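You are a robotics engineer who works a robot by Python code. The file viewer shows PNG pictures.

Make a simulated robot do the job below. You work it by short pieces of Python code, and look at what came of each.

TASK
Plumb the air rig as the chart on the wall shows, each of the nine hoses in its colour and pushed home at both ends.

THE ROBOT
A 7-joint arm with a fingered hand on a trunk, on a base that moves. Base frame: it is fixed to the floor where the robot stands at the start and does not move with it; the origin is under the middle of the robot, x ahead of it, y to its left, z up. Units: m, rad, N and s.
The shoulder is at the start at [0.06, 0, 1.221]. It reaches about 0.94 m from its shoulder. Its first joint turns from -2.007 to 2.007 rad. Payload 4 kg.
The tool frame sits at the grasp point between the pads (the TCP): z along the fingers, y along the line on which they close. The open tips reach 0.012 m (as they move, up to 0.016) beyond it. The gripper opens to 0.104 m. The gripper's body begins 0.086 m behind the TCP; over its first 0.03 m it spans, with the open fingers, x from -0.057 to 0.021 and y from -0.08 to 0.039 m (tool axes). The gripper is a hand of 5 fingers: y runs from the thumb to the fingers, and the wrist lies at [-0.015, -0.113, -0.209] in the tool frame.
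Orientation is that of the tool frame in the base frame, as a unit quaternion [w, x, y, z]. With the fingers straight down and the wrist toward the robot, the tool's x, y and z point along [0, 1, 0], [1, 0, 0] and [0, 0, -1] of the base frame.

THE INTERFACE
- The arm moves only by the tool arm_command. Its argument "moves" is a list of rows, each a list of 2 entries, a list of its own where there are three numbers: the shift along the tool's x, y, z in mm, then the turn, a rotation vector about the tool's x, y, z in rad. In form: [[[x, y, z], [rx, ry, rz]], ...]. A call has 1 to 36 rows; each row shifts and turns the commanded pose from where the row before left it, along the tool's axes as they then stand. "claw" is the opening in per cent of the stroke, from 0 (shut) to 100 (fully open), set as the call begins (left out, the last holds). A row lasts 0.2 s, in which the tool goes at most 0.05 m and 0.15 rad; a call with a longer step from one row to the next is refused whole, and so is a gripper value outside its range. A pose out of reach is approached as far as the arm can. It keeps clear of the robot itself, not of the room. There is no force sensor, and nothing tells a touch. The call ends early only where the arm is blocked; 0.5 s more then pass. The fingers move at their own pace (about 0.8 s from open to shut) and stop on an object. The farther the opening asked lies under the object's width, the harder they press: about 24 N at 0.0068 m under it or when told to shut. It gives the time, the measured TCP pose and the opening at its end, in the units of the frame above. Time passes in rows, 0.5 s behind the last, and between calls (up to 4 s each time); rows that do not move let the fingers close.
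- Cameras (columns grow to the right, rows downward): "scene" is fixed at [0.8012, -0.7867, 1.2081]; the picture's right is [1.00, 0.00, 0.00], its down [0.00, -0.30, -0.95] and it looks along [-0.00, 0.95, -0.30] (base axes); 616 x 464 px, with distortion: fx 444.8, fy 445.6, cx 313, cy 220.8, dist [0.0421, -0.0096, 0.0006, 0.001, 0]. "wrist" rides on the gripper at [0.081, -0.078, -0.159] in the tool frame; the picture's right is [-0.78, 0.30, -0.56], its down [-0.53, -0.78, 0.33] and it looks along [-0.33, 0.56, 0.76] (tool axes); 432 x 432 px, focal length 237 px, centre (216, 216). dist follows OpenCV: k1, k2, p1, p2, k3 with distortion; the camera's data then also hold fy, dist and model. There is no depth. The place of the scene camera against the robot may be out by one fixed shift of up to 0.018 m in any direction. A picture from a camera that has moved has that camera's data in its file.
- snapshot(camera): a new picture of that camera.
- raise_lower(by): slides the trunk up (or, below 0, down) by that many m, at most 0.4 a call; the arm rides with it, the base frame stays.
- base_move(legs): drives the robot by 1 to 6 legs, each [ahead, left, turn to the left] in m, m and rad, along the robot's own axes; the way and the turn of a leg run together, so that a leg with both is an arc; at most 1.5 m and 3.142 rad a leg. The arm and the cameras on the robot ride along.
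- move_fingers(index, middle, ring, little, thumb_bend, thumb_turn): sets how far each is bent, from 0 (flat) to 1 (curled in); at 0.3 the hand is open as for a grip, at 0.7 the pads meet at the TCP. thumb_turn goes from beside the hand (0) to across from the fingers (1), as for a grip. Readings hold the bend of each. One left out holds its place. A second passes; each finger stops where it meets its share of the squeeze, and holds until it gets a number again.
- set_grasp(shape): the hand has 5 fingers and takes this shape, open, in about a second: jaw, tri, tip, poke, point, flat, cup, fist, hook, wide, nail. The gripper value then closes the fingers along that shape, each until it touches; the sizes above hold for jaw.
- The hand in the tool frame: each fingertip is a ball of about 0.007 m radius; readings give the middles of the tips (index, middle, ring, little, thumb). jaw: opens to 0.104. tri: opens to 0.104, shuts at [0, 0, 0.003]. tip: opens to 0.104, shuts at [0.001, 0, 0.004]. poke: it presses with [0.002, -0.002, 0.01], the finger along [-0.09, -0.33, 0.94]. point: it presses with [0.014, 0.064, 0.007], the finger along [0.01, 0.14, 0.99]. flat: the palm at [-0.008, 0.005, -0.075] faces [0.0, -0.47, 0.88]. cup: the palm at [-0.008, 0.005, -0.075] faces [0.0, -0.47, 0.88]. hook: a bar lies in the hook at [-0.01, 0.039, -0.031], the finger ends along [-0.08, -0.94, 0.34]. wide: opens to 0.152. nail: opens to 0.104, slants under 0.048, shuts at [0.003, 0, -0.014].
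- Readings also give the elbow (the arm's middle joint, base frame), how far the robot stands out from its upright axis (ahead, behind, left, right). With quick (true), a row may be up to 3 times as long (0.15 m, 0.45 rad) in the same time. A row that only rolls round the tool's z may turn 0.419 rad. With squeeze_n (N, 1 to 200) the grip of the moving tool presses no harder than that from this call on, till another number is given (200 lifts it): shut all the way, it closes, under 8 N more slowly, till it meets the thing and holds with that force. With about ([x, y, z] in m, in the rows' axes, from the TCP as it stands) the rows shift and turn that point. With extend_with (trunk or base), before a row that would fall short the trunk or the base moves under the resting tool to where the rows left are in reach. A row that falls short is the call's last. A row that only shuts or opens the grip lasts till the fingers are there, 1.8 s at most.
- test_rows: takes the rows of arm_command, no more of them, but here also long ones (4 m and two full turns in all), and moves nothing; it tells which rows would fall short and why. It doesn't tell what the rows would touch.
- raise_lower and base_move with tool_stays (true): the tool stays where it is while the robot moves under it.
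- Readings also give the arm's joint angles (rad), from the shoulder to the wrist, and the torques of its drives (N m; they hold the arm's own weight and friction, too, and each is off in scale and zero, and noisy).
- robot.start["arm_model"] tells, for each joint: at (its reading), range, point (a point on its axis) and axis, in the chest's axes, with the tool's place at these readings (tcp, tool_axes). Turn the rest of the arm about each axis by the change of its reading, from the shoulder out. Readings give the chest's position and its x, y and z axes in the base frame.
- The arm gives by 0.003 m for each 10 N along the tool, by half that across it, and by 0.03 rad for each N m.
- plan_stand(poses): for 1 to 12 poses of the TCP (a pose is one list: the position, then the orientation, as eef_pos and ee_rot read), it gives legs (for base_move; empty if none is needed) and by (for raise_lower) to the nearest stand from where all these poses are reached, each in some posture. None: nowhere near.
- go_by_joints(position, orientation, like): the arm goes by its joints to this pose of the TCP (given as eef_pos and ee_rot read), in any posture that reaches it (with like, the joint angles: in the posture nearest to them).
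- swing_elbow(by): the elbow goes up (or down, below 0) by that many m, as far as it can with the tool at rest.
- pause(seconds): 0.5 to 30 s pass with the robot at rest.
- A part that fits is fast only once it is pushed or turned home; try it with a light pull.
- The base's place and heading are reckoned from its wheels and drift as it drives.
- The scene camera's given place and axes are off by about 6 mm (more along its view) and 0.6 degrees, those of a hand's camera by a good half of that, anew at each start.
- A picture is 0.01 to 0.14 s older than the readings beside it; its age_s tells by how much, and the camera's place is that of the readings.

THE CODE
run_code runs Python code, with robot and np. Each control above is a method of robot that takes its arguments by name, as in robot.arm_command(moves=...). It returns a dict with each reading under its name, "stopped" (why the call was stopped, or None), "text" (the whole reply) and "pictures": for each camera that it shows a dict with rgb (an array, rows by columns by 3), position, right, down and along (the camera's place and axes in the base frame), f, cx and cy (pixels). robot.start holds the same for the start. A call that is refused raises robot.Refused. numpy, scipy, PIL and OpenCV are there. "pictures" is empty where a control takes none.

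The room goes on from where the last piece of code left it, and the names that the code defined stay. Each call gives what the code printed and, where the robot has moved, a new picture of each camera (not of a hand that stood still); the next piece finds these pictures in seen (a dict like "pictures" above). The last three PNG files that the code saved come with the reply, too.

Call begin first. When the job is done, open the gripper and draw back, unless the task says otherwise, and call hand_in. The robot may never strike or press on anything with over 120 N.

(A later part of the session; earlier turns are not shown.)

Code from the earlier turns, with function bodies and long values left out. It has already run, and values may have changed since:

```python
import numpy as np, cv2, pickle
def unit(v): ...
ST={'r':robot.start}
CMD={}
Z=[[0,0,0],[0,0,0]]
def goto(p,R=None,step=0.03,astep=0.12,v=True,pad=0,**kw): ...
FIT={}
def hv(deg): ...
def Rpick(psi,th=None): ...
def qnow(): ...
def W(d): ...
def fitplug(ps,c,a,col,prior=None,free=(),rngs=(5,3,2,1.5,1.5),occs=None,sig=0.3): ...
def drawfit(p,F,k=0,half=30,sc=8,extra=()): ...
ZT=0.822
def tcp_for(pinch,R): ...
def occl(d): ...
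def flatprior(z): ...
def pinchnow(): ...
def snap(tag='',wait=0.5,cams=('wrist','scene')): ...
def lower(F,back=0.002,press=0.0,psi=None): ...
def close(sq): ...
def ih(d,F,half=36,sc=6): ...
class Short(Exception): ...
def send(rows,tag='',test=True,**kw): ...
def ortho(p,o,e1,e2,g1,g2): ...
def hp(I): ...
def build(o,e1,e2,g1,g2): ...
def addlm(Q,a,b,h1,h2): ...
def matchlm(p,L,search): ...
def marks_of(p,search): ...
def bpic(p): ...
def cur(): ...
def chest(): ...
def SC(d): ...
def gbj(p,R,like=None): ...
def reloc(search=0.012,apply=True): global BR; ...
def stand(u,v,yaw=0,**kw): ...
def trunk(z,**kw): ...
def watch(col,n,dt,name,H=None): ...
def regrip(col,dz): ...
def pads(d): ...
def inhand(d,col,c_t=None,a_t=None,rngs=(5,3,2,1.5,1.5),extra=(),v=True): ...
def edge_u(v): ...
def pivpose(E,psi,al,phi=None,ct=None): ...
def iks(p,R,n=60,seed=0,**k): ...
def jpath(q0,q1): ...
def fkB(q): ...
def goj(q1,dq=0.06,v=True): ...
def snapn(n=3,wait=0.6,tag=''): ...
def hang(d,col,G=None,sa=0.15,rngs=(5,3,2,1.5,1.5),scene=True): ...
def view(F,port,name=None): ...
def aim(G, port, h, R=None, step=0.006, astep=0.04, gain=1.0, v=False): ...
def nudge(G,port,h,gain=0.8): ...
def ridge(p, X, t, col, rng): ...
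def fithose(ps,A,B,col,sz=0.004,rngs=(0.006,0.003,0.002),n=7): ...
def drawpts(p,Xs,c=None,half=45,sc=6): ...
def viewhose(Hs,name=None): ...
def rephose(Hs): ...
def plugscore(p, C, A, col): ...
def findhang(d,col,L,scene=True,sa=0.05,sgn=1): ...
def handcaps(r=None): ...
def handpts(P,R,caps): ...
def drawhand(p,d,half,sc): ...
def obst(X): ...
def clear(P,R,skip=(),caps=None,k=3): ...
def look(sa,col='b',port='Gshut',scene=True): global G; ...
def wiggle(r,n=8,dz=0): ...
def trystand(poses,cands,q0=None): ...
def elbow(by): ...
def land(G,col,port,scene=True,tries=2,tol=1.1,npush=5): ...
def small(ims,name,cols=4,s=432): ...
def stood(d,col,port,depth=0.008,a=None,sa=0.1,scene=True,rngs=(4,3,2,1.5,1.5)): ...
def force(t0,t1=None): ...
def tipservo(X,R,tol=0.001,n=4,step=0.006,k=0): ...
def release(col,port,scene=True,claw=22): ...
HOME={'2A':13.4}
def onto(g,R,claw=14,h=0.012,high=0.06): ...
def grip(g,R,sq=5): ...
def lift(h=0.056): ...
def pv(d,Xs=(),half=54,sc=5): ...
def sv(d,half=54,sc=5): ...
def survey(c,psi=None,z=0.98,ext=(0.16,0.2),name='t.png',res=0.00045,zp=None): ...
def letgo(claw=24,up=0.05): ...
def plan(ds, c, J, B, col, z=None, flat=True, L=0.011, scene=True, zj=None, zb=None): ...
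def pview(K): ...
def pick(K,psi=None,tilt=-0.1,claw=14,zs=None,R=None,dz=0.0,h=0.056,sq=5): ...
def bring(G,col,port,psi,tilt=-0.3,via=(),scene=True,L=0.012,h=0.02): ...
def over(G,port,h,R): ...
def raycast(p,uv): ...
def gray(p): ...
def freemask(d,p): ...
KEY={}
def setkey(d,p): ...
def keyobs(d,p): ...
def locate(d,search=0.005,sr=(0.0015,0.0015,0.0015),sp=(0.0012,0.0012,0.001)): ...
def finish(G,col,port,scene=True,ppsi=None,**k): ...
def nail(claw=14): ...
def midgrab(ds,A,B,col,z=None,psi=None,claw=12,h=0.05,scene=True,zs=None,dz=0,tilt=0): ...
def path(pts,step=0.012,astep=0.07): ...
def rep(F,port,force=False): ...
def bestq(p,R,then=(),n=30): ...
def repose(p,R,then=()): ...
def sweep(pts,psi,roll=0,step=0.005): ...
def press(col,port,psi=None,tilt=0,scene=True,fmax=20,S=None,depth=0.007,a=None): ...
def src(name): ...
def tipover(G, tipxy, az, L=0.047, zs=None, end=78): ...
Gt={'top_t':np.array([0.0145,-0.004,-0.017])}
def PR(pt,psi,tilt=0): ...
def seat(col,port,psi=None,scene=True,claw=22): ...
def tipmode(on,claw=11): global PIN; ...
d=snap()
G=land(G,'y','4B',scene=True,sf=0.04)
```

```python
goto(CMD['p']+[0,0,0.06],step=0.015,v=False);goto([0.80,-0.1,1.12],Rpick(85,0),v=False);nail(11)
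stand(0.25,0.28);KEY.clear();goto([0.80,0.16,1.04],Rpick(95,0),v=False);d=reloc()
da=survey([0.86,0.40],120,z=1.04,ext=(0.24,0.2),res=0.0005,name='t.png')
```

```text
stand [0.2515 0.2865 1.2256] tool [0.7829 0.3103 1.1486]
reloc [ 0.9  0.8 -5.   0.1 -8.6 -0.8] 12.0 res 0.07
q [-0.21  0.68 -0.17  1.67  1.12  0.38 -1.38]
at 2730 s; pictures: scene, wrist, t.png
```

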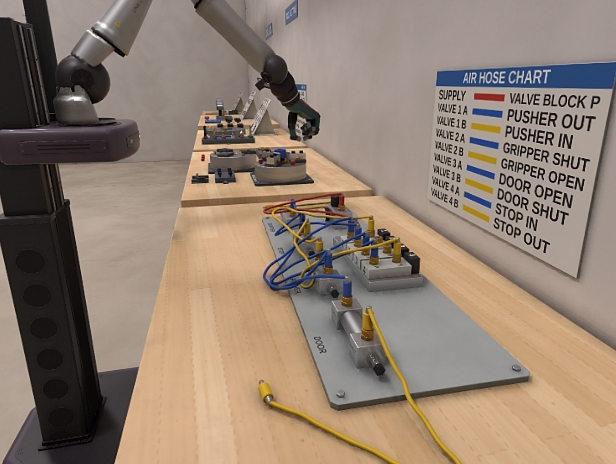

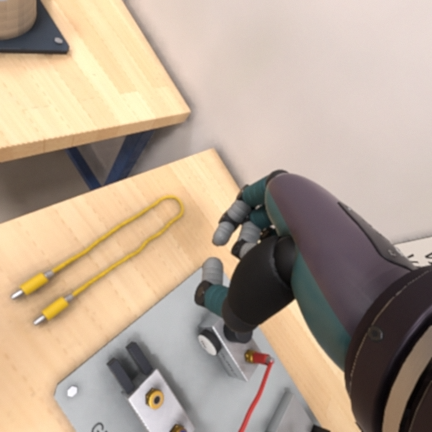

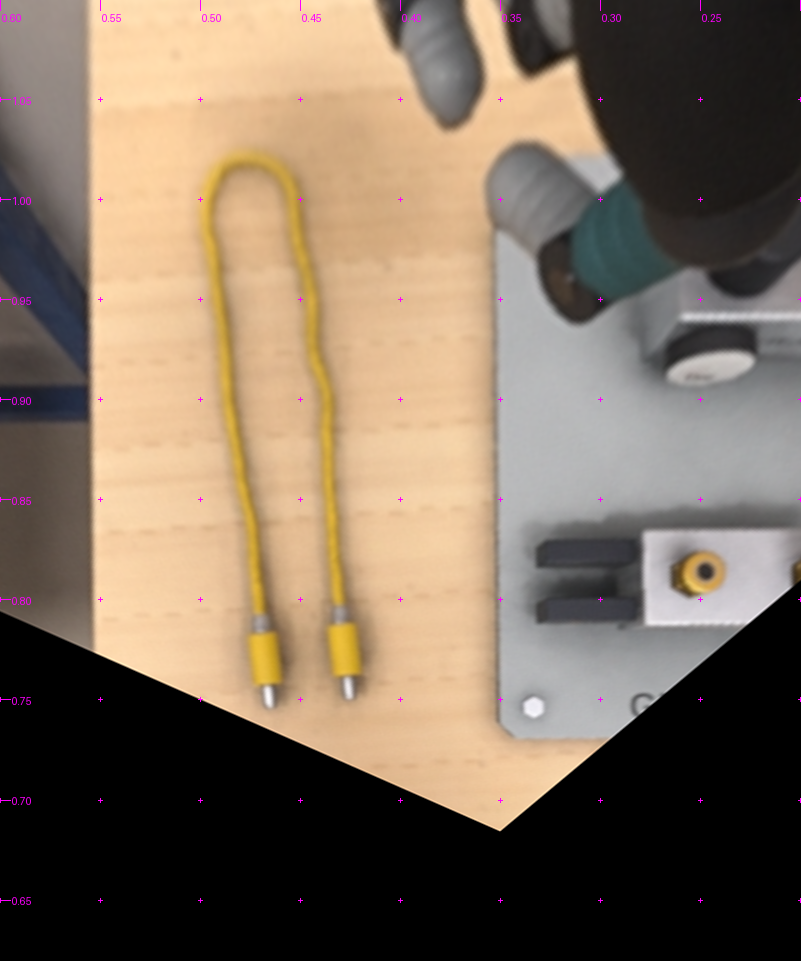

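```python
o=[]
for psi in range(90,271,15):
    R=Rpick(psi,-0.3);c=clear(over(Gt,'Gopen',-0.017,R),R,skip=('fitGopen',),k=1)[0];o.append('%d:%.0f%s'%(psi,c[0],c[1]))
print(' '.join(o))
g=np.array([0.808,0.431,0.828]);Rl=Rpick(210,-0.3)
poses=[PR(g+[0,0,0.1],150,0),PR(g,182,-0.1),PR(g+[0,0,0.12],185,-0.1),(over(Gt,'Gopen',0.02,Rl),Rl),(over(Gt,'Gopen',-0.017,Rl),Rl)]
trystand(poses,[(0.25,0.28,1.22),(0.27,0.15,1.22),(0.27,0.05,1.22),(0.27,0.15,1.32)])
```

```text
90:13plugGshut 105:19plugGshut 120:18plugGshut 135:11plugGshut 150:6plugGshut 165:5plugGshut 180:8plugGshut 195:15plugGshut 210:23plugGshut 225:32plugGshut 240:40plugGshut 255:42blkGopen 270:42blkGopen
(0.25, 0.28, 1.22) [0.2, 1.0, 0.4, 1.7, 0.9, 0.3, -1.9] e0 m0.96 | [0.3, 1.4, 0.6, 1.4, 0.1, 0.5, -1.9] e0 m1.00 | [0.5, 1.2, 0.8, 1.5, -0.1, 0.6, -1.6] e0 m1.12 | [0.8, 1.4, 1.1, 1.4, -0.5, 1.1, -2.1] e0 m0.92 | [0.9, 1.6, 1.2, 1.3, -0.8, 1.1, -2.0] e0 m0.89
(0.27, 0.15, 1.22) [-0.1, 1.0, 0.4, 1.6, 0.9, 0.1, -1.7] e0 m1.00 | [0.0, 1.4, 0.6, 1.4, 0.2, 0.3, -1.8] e0 m1.05 | [0.1, 1.1, 0.7, 1.5, 0.0, 0.5, -1.5] e0 m1.19 | [0.6, 1.3, 1.0, 1.5, -0.4, 0.8, -1.9] e0 m1.06 | [0.7, 1.5, 1.2, 1.5, -0.7, 0.9, -1.8] e0 m1.07
(0.27, 0.05, 1.22) [-0.4, 1.1, 0.2, 1.4, 0.9, 0.2, -1.4] e0 m1.11 | [-0.2, 1.4, 0.5, 1.2, 0.4, 0.4, -1.7] e0 m1.13 | [-0.2, 1.1, 0.5, 1.3, 0.2, 0.5, -1.5] e0 m1.14 | [0.3, 1.3, 0.9, 1.4, -0.2, 0.7, -1.9] e0 m1.08 | [0.4, 1.4, 1.1, 1.4, -0.6, 0.7, -1.8] e0 m1.10
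(0.27, 0.15, 1.32) [0.0, 1.3, 0.6, 1.5, 0.5, -0.0, -1.6] e0 m1.05 | [0.1, 1.7, 0.7, 1.1, -0.1, 0.3, -1.7] e0 m1.04 | [0.1, 1.4, 0.8, 1.4, -0.2, 0.4, -1.5] e0 m1.06 | [0.6, 1.6, 1.0, 1.4, -0.6, 0.8, -1.9] e0 m1.05 | [0.6, 1.7, 1.1, 1.3, -0.9, 0.8, -1.9] e0 m0.96
at 2730 s; pictures: none, as the robot has not moved
```

```python
goto([0.80,0.30,1.06],Rpick(120,0),v=False);stand(0.27,0.15);KEY.clear();goto([0.80,0.16,1.05],Rpick(100,0),v=False);d=reloc()
goto([0.80,0.36,1.05],Rpick(150,0),v=False)
d1=survey([0.80,0.435],182,z=0.92,ext=(0.09,0.12),res=0.00025,name='t.png')
```

```text
stand [0.2705 0.1531 1.2257] tool [0.818  0.1706 1.0617]
reloc [-0.1  0.4  1.1  0.3  0.6 -0.3] 11.0 res 0.07
q [-0.26  1.05  0.12  1.4   0.87  0.7  -1.98]
at 2740 s; pictures: scene, wrist, t.png
```

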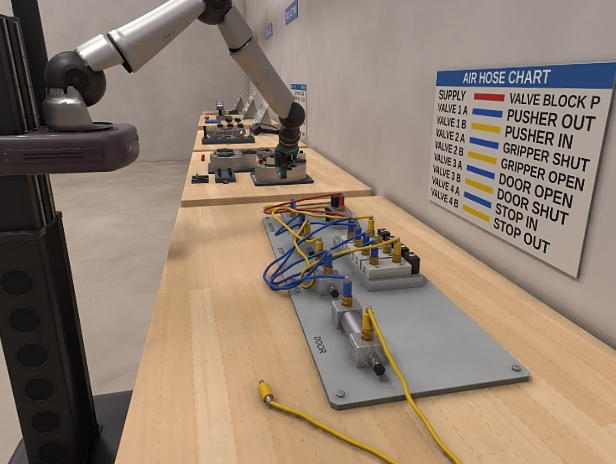

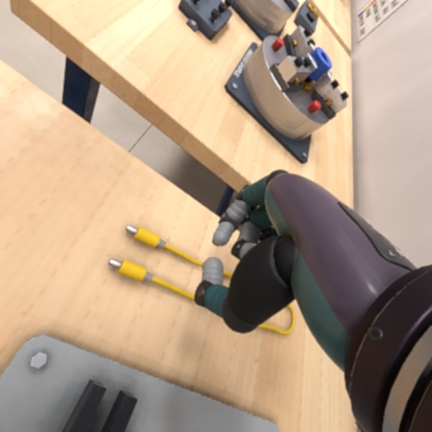

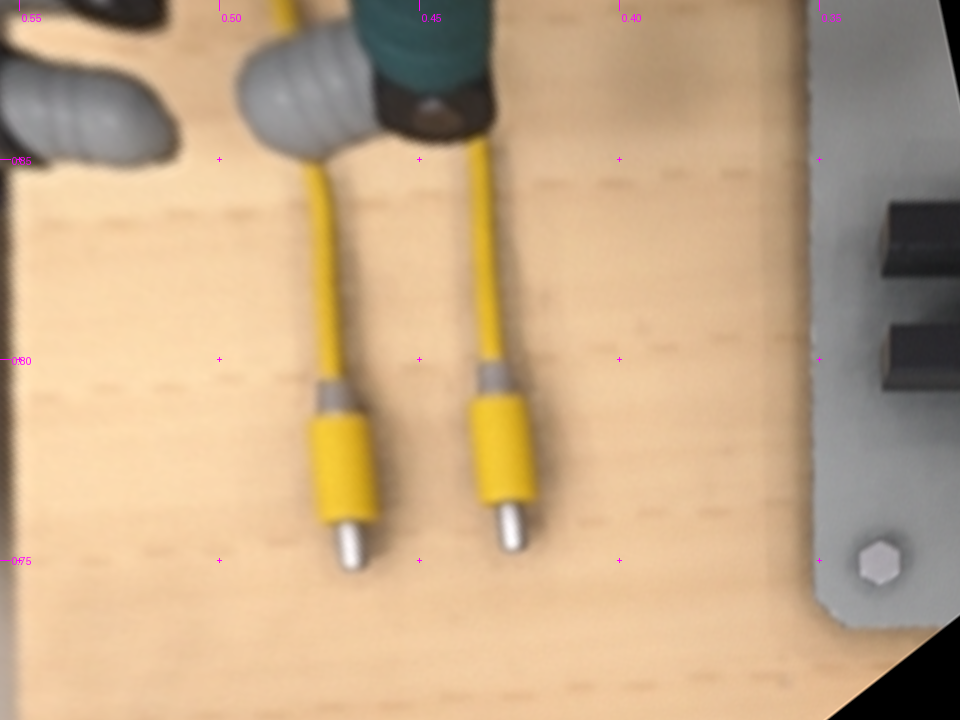

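```python
K=plan([d1],(0.7775,0.429),(0.7995,0.432),(0.83,0.434),'y',scene=False,L=0.011)
K['g'][2]=ZT+0.0056;K['g'][1]-=0.001
R=Rpick(184,-0.1);print(clear(tcp_for(K['g'],R),R))
G=pick(K,psi=184,claw=10,tilt=-0.1)
small(pview(K)+G['ims'],'v.png',5,360)
```

```text
plug [0.7774 0.4289 0.8292] [-0.99 -0.15 -0.02] [36] 0.54 | g [0.8101 0.4323 0.8288] psi -174 [7] 0.02
[(-1.7, 'bench'), (32.0, 'plate'), (73.7, 'fitGopen')]
shift [-0.7  0.5 -0. ] [33] 0.51
pinch err [0.4 0.9 0.3] q [-0.17  1.29  0.23  1.34  0.92  0.51 -2.27]
closed 0.0005 [0.004, 0.0051, -0.0135] [0.0031, -0.0095, -0.0149]
hang 0.56 [ 17.7  11.9 -23. ] [ 0.   -0.07 -1.  ] [12, 1] 1.76 tips [0.004, 0.0051, -0.0135] [0.0036, -0.0099, -0.0134]
at 2753 s; pictures: scene, wrist, v.png
```

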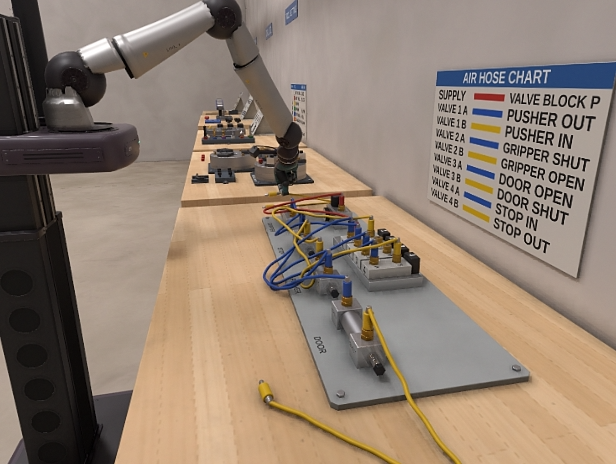

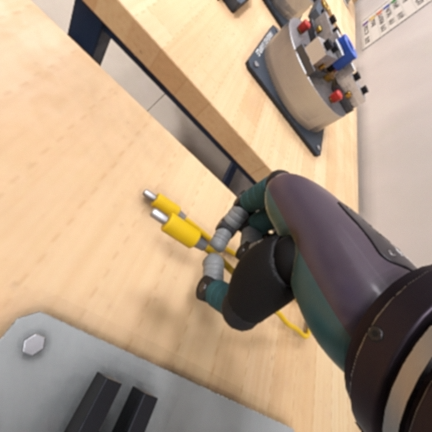

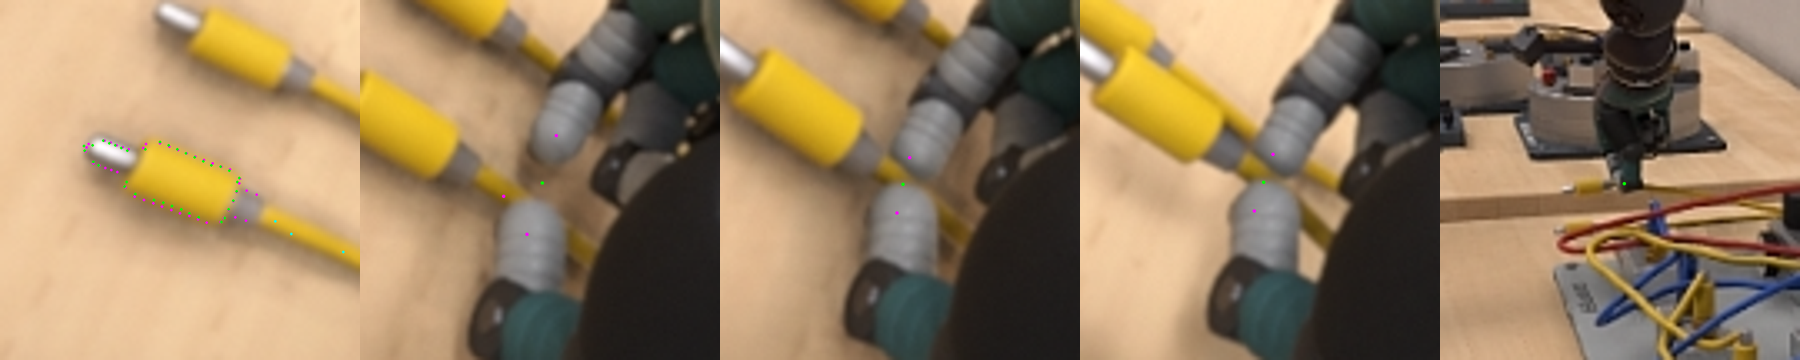

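```python
R=CMD['R'];pn=pinchnow();goto(CMD['p']+[0,0,0.845-pn[2]],step=0.008,v=False);pn=pinchnow();goto(CMD['p']+[0,0,0.8285-pn[2]],step=0.003,v=False)
send([Z]*5,claw=10);d=snap();ims=[pv(d)];pn=pinchnow();print(pn)
F=fitplug([W(d)],pn+0.033*hv(184)+[0,0,0.001],hv(184),'y',prior=flatprior(ZT+0.0074),occs=[occl(d)[1:]]);top=F['c']-0.022*F['a'];P,RR=d['tool'];print(F['n'],F['cost'],RR.T@(top-P)*1000)
ims+=[drawfit(W(d),F,0,half=54,sc=5,extra=[top])]
small(ims,'v.png',2,540)
```

```text
[0.8105 0.4338 0.8281]
[36] 0.5264853847628884 [ 13.5602  -1.2429 -15.8628]
at 2758 s; pictures: scene, wrist, v.png
```

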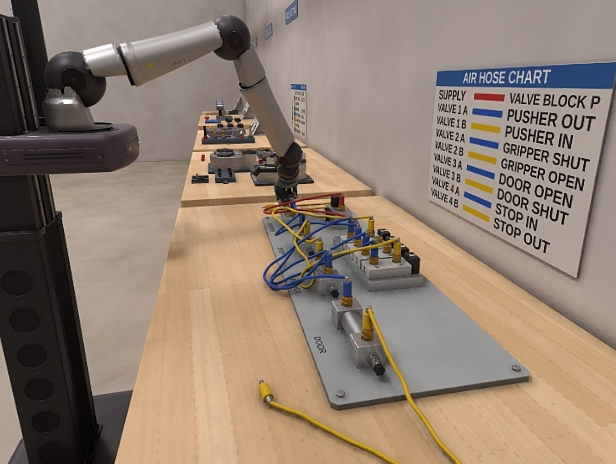

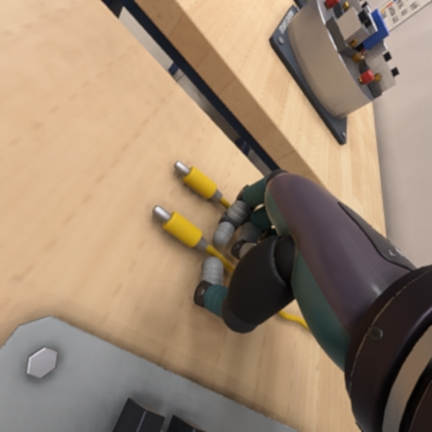

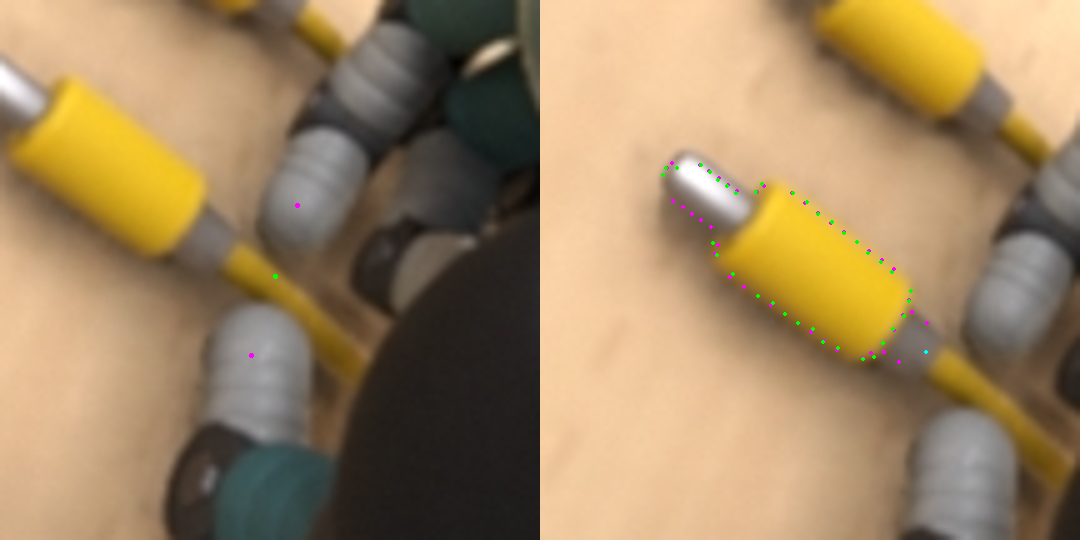

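```python
p0=pinchnow();goto(CMD['p']+[0,0,0.003]-0.001*hv(184),step=0.003,v=False);g=p0-0.0027*hv(184);g[2]=ZT+0.0058
grip(g,R);print(pinchnow()-p0);d=snap();ims=[pv(d)]
lift(0.06);d=snap(wait=2);G=findhang(d,'y',0.013,scene=False);print(G['score'],G['top_t']*1000,G['a'],G['n'],ST['r']['fingertips'][0],ST['r']['fingertips'][4])
small(ims+[pv(d),sv(d)],'v.png',3,450)
```

```text
pinch err [0.5 0.  1.8] q [-0.17  1.3   0.23  1.32  0.92  0.52 -2.26]
closed 0.0011 [0.004, 0.0061, -0.0136] [0.0034, -0.011, -0.0149]
[0.0037 0.0005 0.0015]
0.9193310765458622 [ 18.1957  -2.1085 -16.3482] [-0.0829 -0.0147 -0.9965] [30] [0.004, 0.0061, -0.0136] [0.0034, -0.011, -0.0149]
at 2769 s; pictures: scene, wrist, v.png
```

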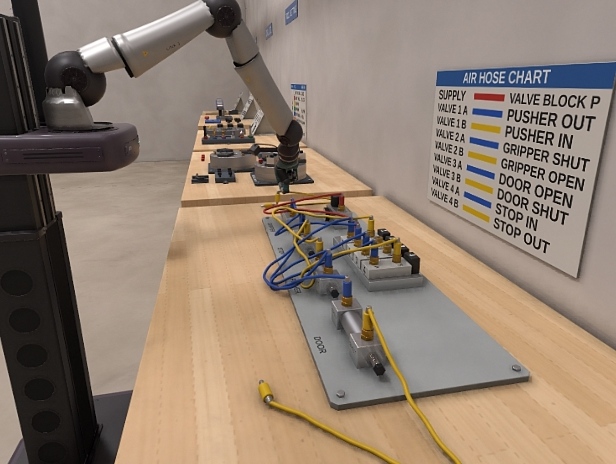

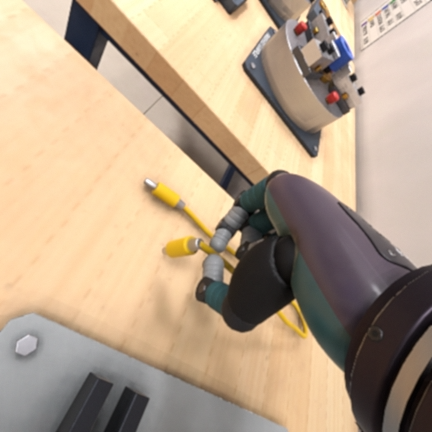

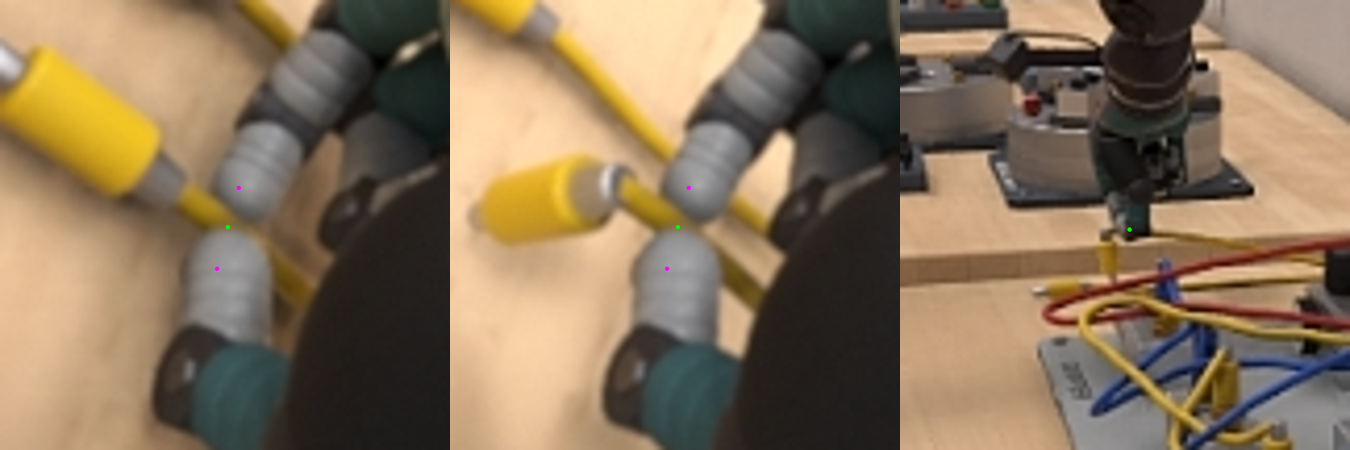

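```python
G=bring(G,'y','Gopen',210,tilt=-0.3,L=0.015,via=[((0.815,0.41,0.96),188),((0.82,0.34,0.99),200)],scene=True)
small(view(G,'Gopen')+[sv(G['d'],half=90,sc=3)],'v.png',3,540)
```

```text
clear [(25.4, 'plugGshut'), (39.6, 'fitGshut'), (42.4, 'blkGopen')]
  e [-3.5 -0.4 22.6] lean [-1. -0.] [30, 31] lm2.0 c0.4
q [ 0.12  0.99  0.2   1.49  0.7   0.91 -2.69] score 1.38
at 2781 s; pictures: scene, wrist, v.png
```

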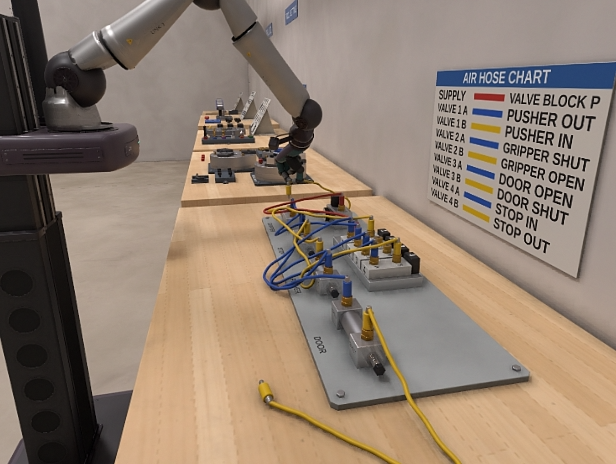

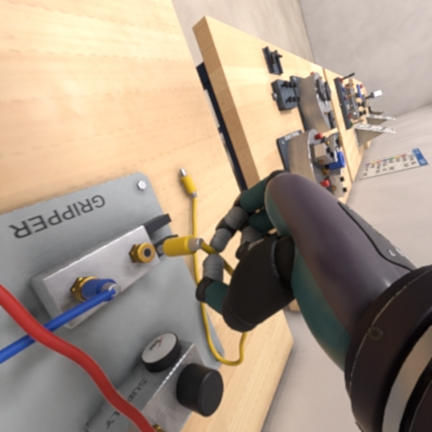

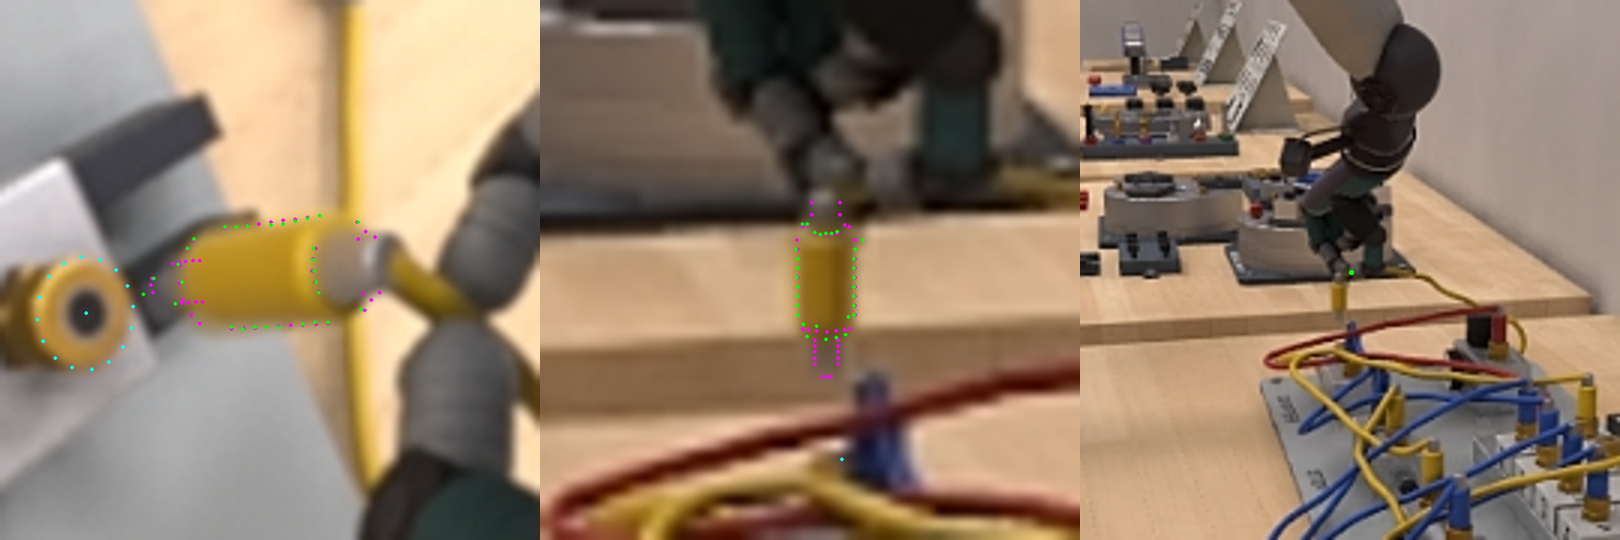

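```python
G=land(G,'y','Gopen',scene=True,sf=0.04);print('landed',G['ok'],qnow().round(2));small(G['ims'][-4:],'v.png',4,400)
```

```text
e [-1.4  0.   8.1] lean [-2.  0.] [31, 22] lm2.4 c0.5
  e [ 0.4 -0.6  4.3] lean [-1.  0.] [33, 21] lm2.5 c0.9
  e [-1.  -2.6  2.2] lean [-1. -0.] [33, 10] lm1.4 c0.4
missed
  e [ 0.8 -1.2  8.4] lean [-1. -1.] [33, 24] lm2.4 c0.7
  e [-0.5 -0.5  5. ] lean [0. 1.] [29, 17] lm2.4 c0.5
  e [-1.3 -2.7  2.3] lean [-1. -2.] [34, 12] lm1.5 c0.4
missed
  e [1.2 0.6 7. ] lean [-2. -1.] [32, 16] lm2.5 c0.7
landed False [ 0.11  1.05  0.19  1.45  0.7   0.89 -2.72]
at 2796 s; pictures: scene, wrist, v.png
```

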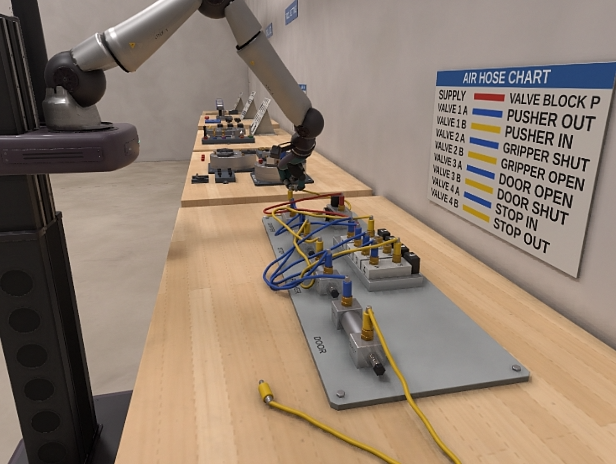

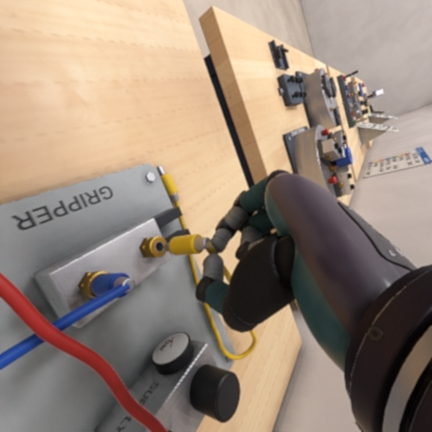

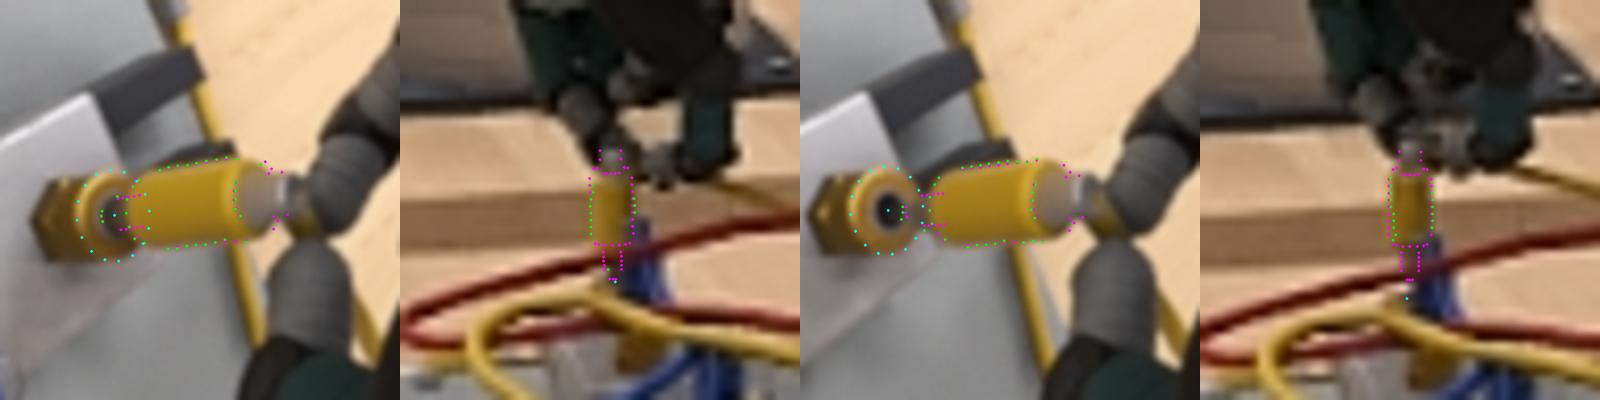

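```python
port='Gopen';col='y'
for i in range(3):
    nudge(G,port,0.004,gain=0.8);d=snapn(2);G=hang(d,col,G,sa=0.04,scene=True);rep(G,port)
    if np.linalg.norm((G['tip']-FIT[port])[:2])<0.001: break
ims=view(G,port)[:1]
nudge(G,port,-0.0045,gain=0.5);d=snapn(2);G=stood(d,col,port,depth=0.002,sa=0.12,scene=False);rep(G,port);ims+=view(G,port)
for j in range(4):
    if np.linalg.norm(G['a'][:2])>0.25 or G['depth']>6.8: break
    top=G['c']-0.02*G['a'];s_=(FIT[port]-top)*[0.6,0.6,0];s_[2]=-0.0035
    goto(CMD['p']+s_,step=0.002,v=False);d=snapn(2);G=stood(d,col,port,depth=min(G['depth']/1000+0.001,0.008),a=G['a'],sa=0.12,scene=False);rep(G,port)
ims+=view(G,port)+[sv(d,half=24,sc=12)];small(ims,'v.png',4,450)
```

```text
e [-0.4 -0.7  6.6] lean [-1.  0.] [30, 15] lm2.5 c0.6
  e [-0.3 -0.3 -0.4] lean [-4. -2.] [32] lm1.4 c0.8
  e [-0.4 -0.3 -0.3] lean [-4. -2.] [31] lm2.4 c0.7
  e [-0.6 -0.1 -2.2] lean [-2. -3.] [31] lm2.5 c0.7
  e [-0.3 -0.4 -5. ] lean [ 0. -3.] [30] lm2.5 c0.5
  e [-0.3 -0.4 -5.8] lean [-0. -3.] [31] lm2.4 c0.6
at 2806 s; pictures: scene, wrist, v.png
```

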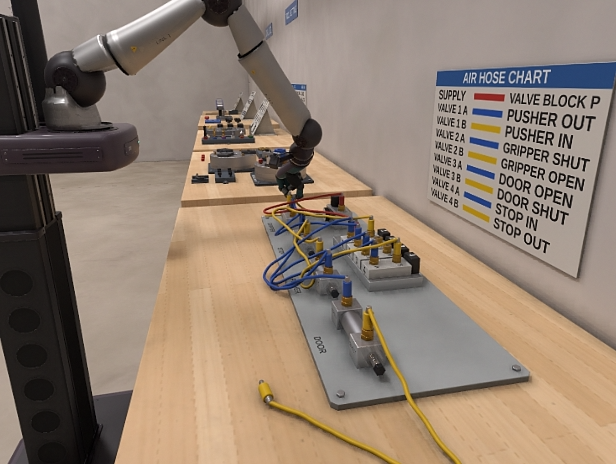

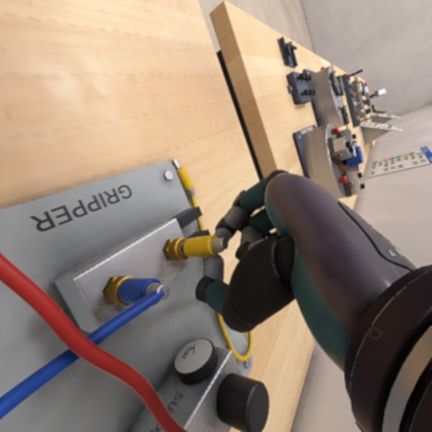

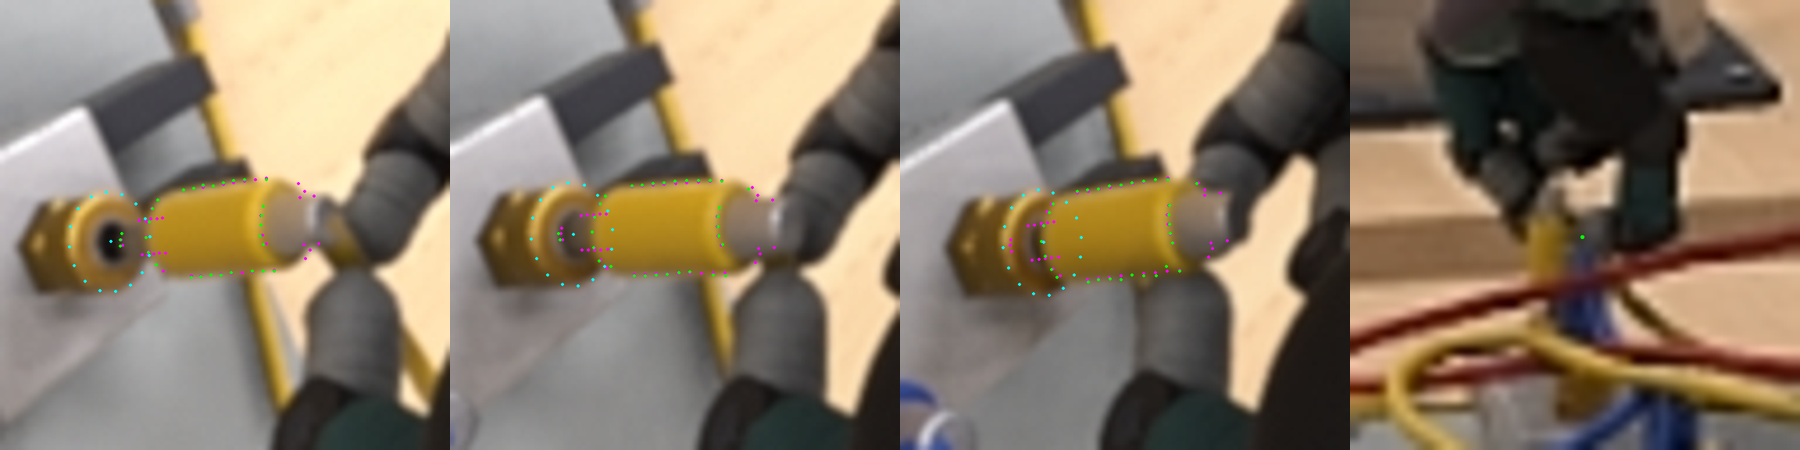

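```python
goto(CMD['p']+[0,0,-0.002],step=0.002,v=False);d=snapn(2);G=stood(d,col,port,depth=0.007,a=G['a'],sa=0.12,scene=False);rep(G,port)
S=release(col,port,scene=False,claw=24);print(S['depth']);small(S['ims']+[sv(snap(),half=60,sc=5)],'v.png',2,540)
```

```text
e [-0.3 -0.5 -6. ] lean [-0. -3.] [31] lm2.4 c0.6
  e [-0.5 -0.5 -5.7] lean [ 1. -1.] [31] lm2.0 c0.7
5.678620686799363
at 2813 s; pictures: scene, wrist, v.png
```

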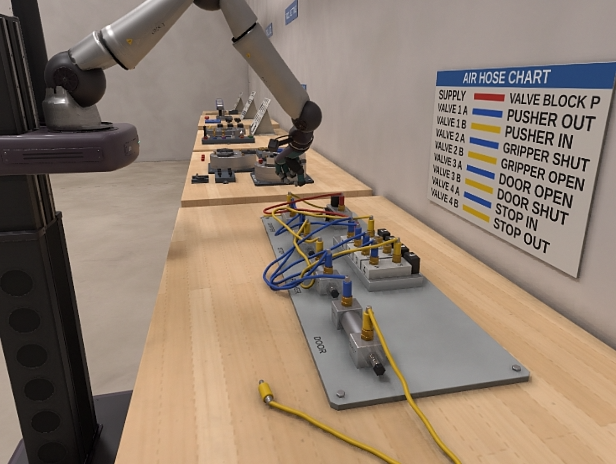

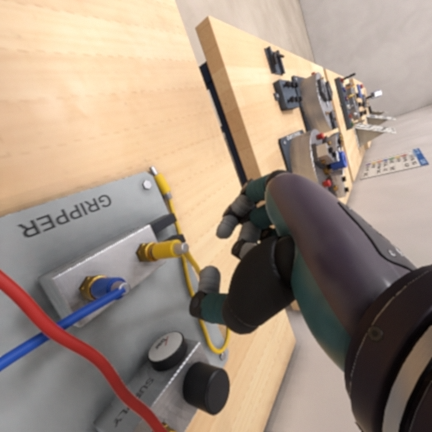

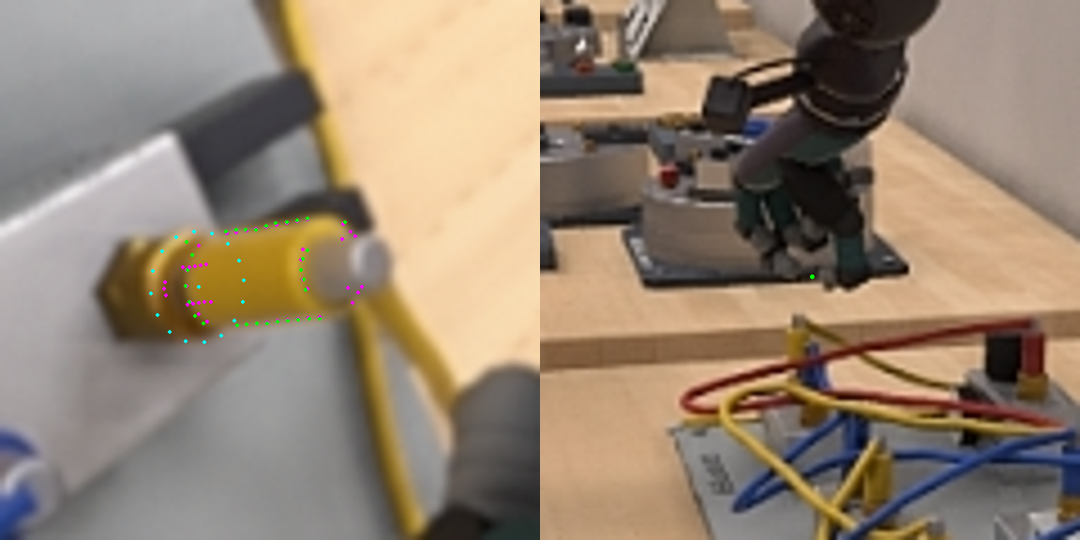

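```python
goto(CMD['p']+[0,0,0.03],step=0.01,v=False)
S=press(col,port,psi=125,scene=False,depth=0.0065,a=S['a']);print(S['ok'],S['depth']);small(S['ims'],'v.png',2,540)
```

```text
e [-0.  -0.3 -8.6] lean [-2. -3.] [30] lm2.0 c0.4
tip err [-0.1 -0.2 -1.8]
  press (1,4,45.5)3N (1,3,43.3)11N (1,1,41.1)11N (-0,-1,38.6)11N (1,1,37.9)15N (2,1,38.2)21N
  e [ -2.6  -0.5 -18.5] lean [-9. -2.] [28] lm2.0 c0.4
True 18.491551133326787
at 2835 s; pictures: scene, wrist, v.png
```

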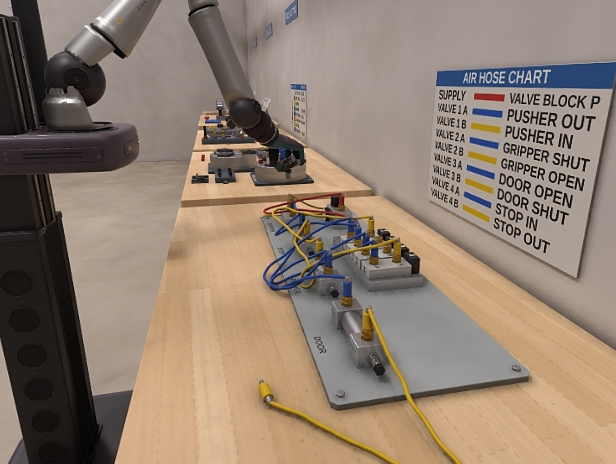

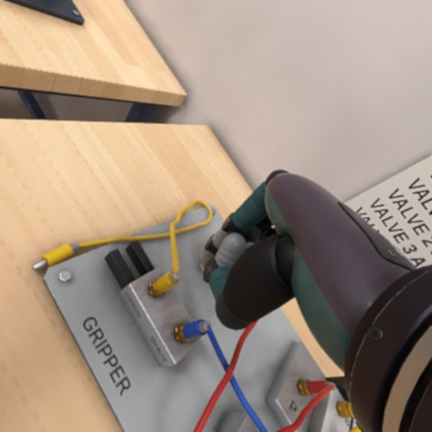

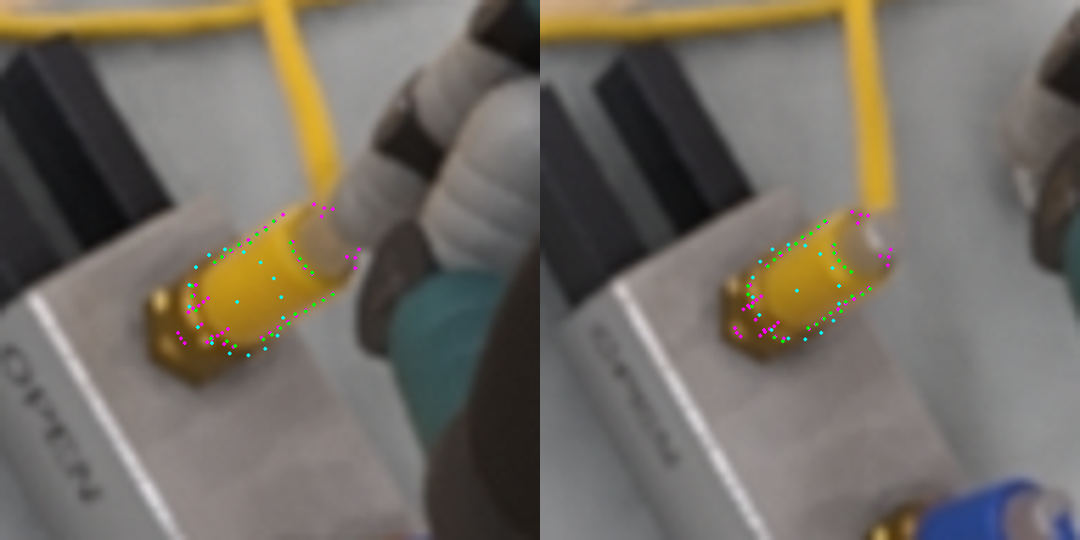

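```python
HOME['Gopen']=(None,38.2,21)
goto(CMD['p']+[0,0,0.04],step=0.015,v=False);tipmode(False)
da=survey([0.86,0.36],150,z=1.02,ext=(0.22,0.2),res=0.0005,name='t.png')
```

```text
q [-0.36  0.81 -0.24  1.53  1.19  0.68 -1.72]
at 2843 s; pictures: scene, wrist, t.png
```

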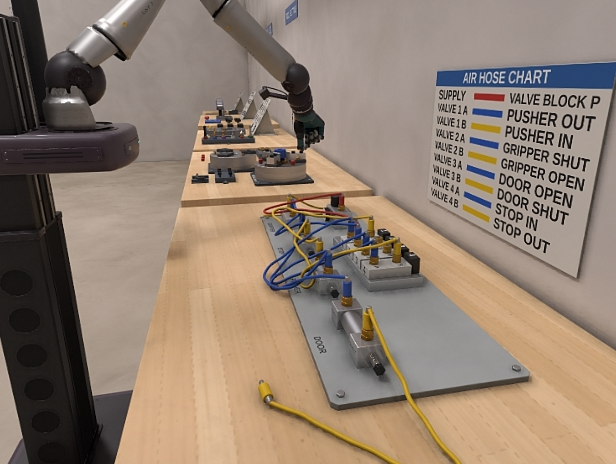

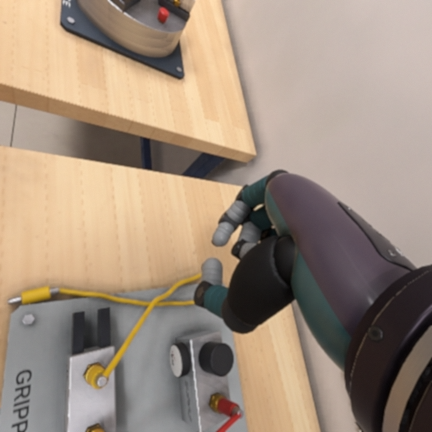

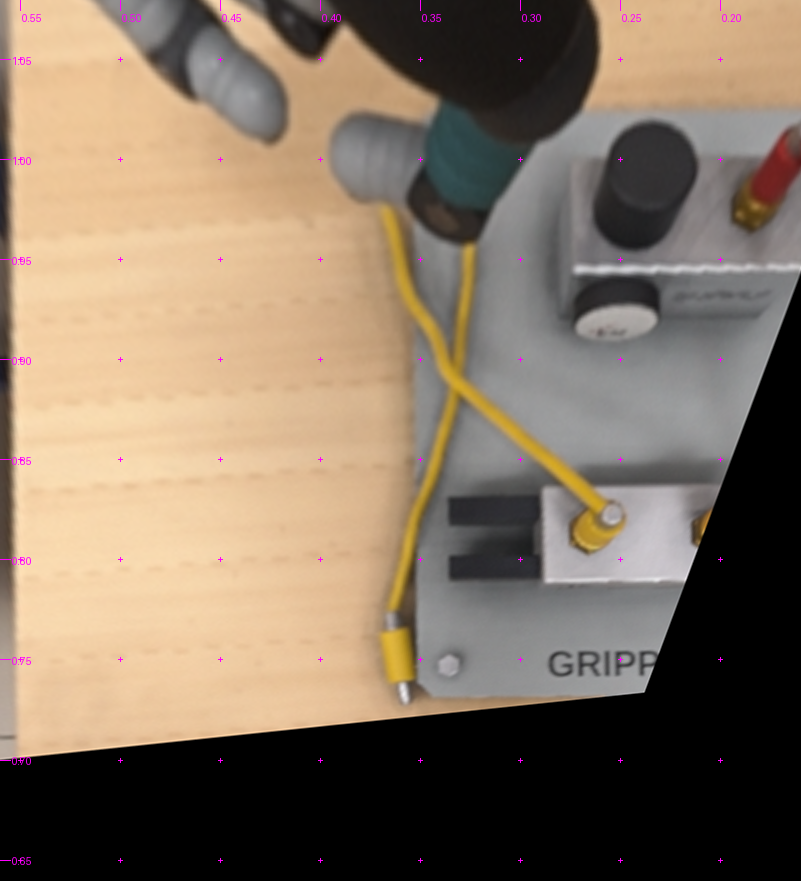

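```python
tipmode(True,10)
d1=survey([0.85,0.36],175,z=0.97,ext=(0.1,0.12),res=0.00025,name='t.png',zp=0.835)
```

```text
q [-0.28  0.98 -0.16  1.36  1.04  0.9  -2.  ]
at 2849 s; pictures: scene, wrist, t.png
```

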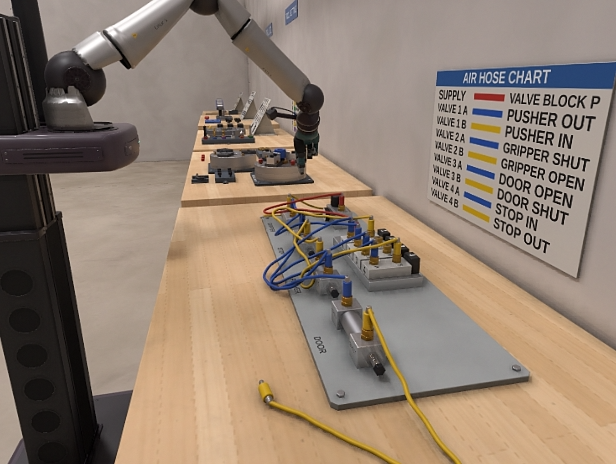

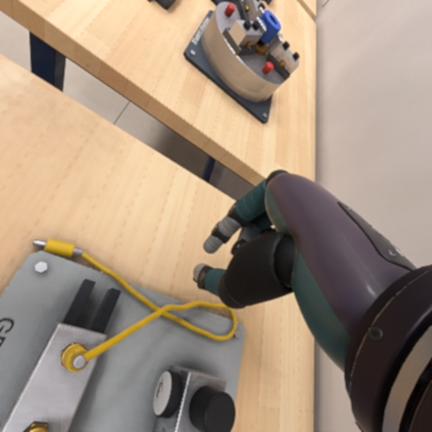

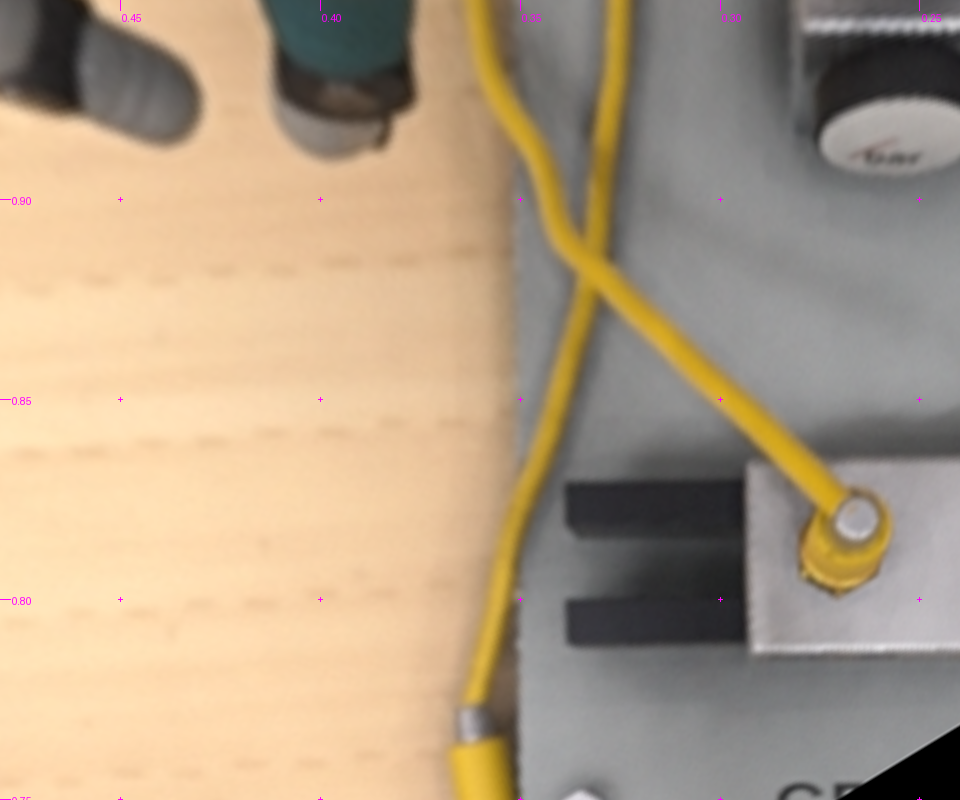

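```python
Hs=fithose([W(d1),W(da)],[0.845,0.3415,0.837],[0.867,0.335,0.837],'y',sz=0.003,rngs=(0.004,0.003,0.002));rephose(Hs);g0=(Hs['A']+Hs['B'])/2;t=unit(Hs['A']-Hs['B'])
R=Rpick(174,0);print(clear(tcp_for(g0,R),R));onto(g0,R,claw=10,h=0.016);d=snap()
H2=fithose([W(d)]+Hs['ps'],g0+0.012*t,g0-0.008*t,'y',sz=0.002,rngs=(0.003,0.002));rephose(H2);g=(H2['A']+H2['B'])/2-0.002*t
ims=[pv(d,[g],half=80,sc=4)];small(ims,'v.png',1,640);print(g)
```

```text
hose mid [0.8563 0.3393 0.8326] h 10.6 psi(to plug) 164.6 rise -0.0 [7, 7] cost 0.60
[(-7.7, 'plate'), (2.3, 'bench'), (13.4, 'blkGopen')]
hose mid [0.8543 0.3396 0.8356] h 13.6 psi(to plug) 164.5 rise 3.3 [5, 7, 7] cost 1.48
[0.8563 0.3391 0.8356]
at 2853 s; pictures: scene, wrist, v.png
```

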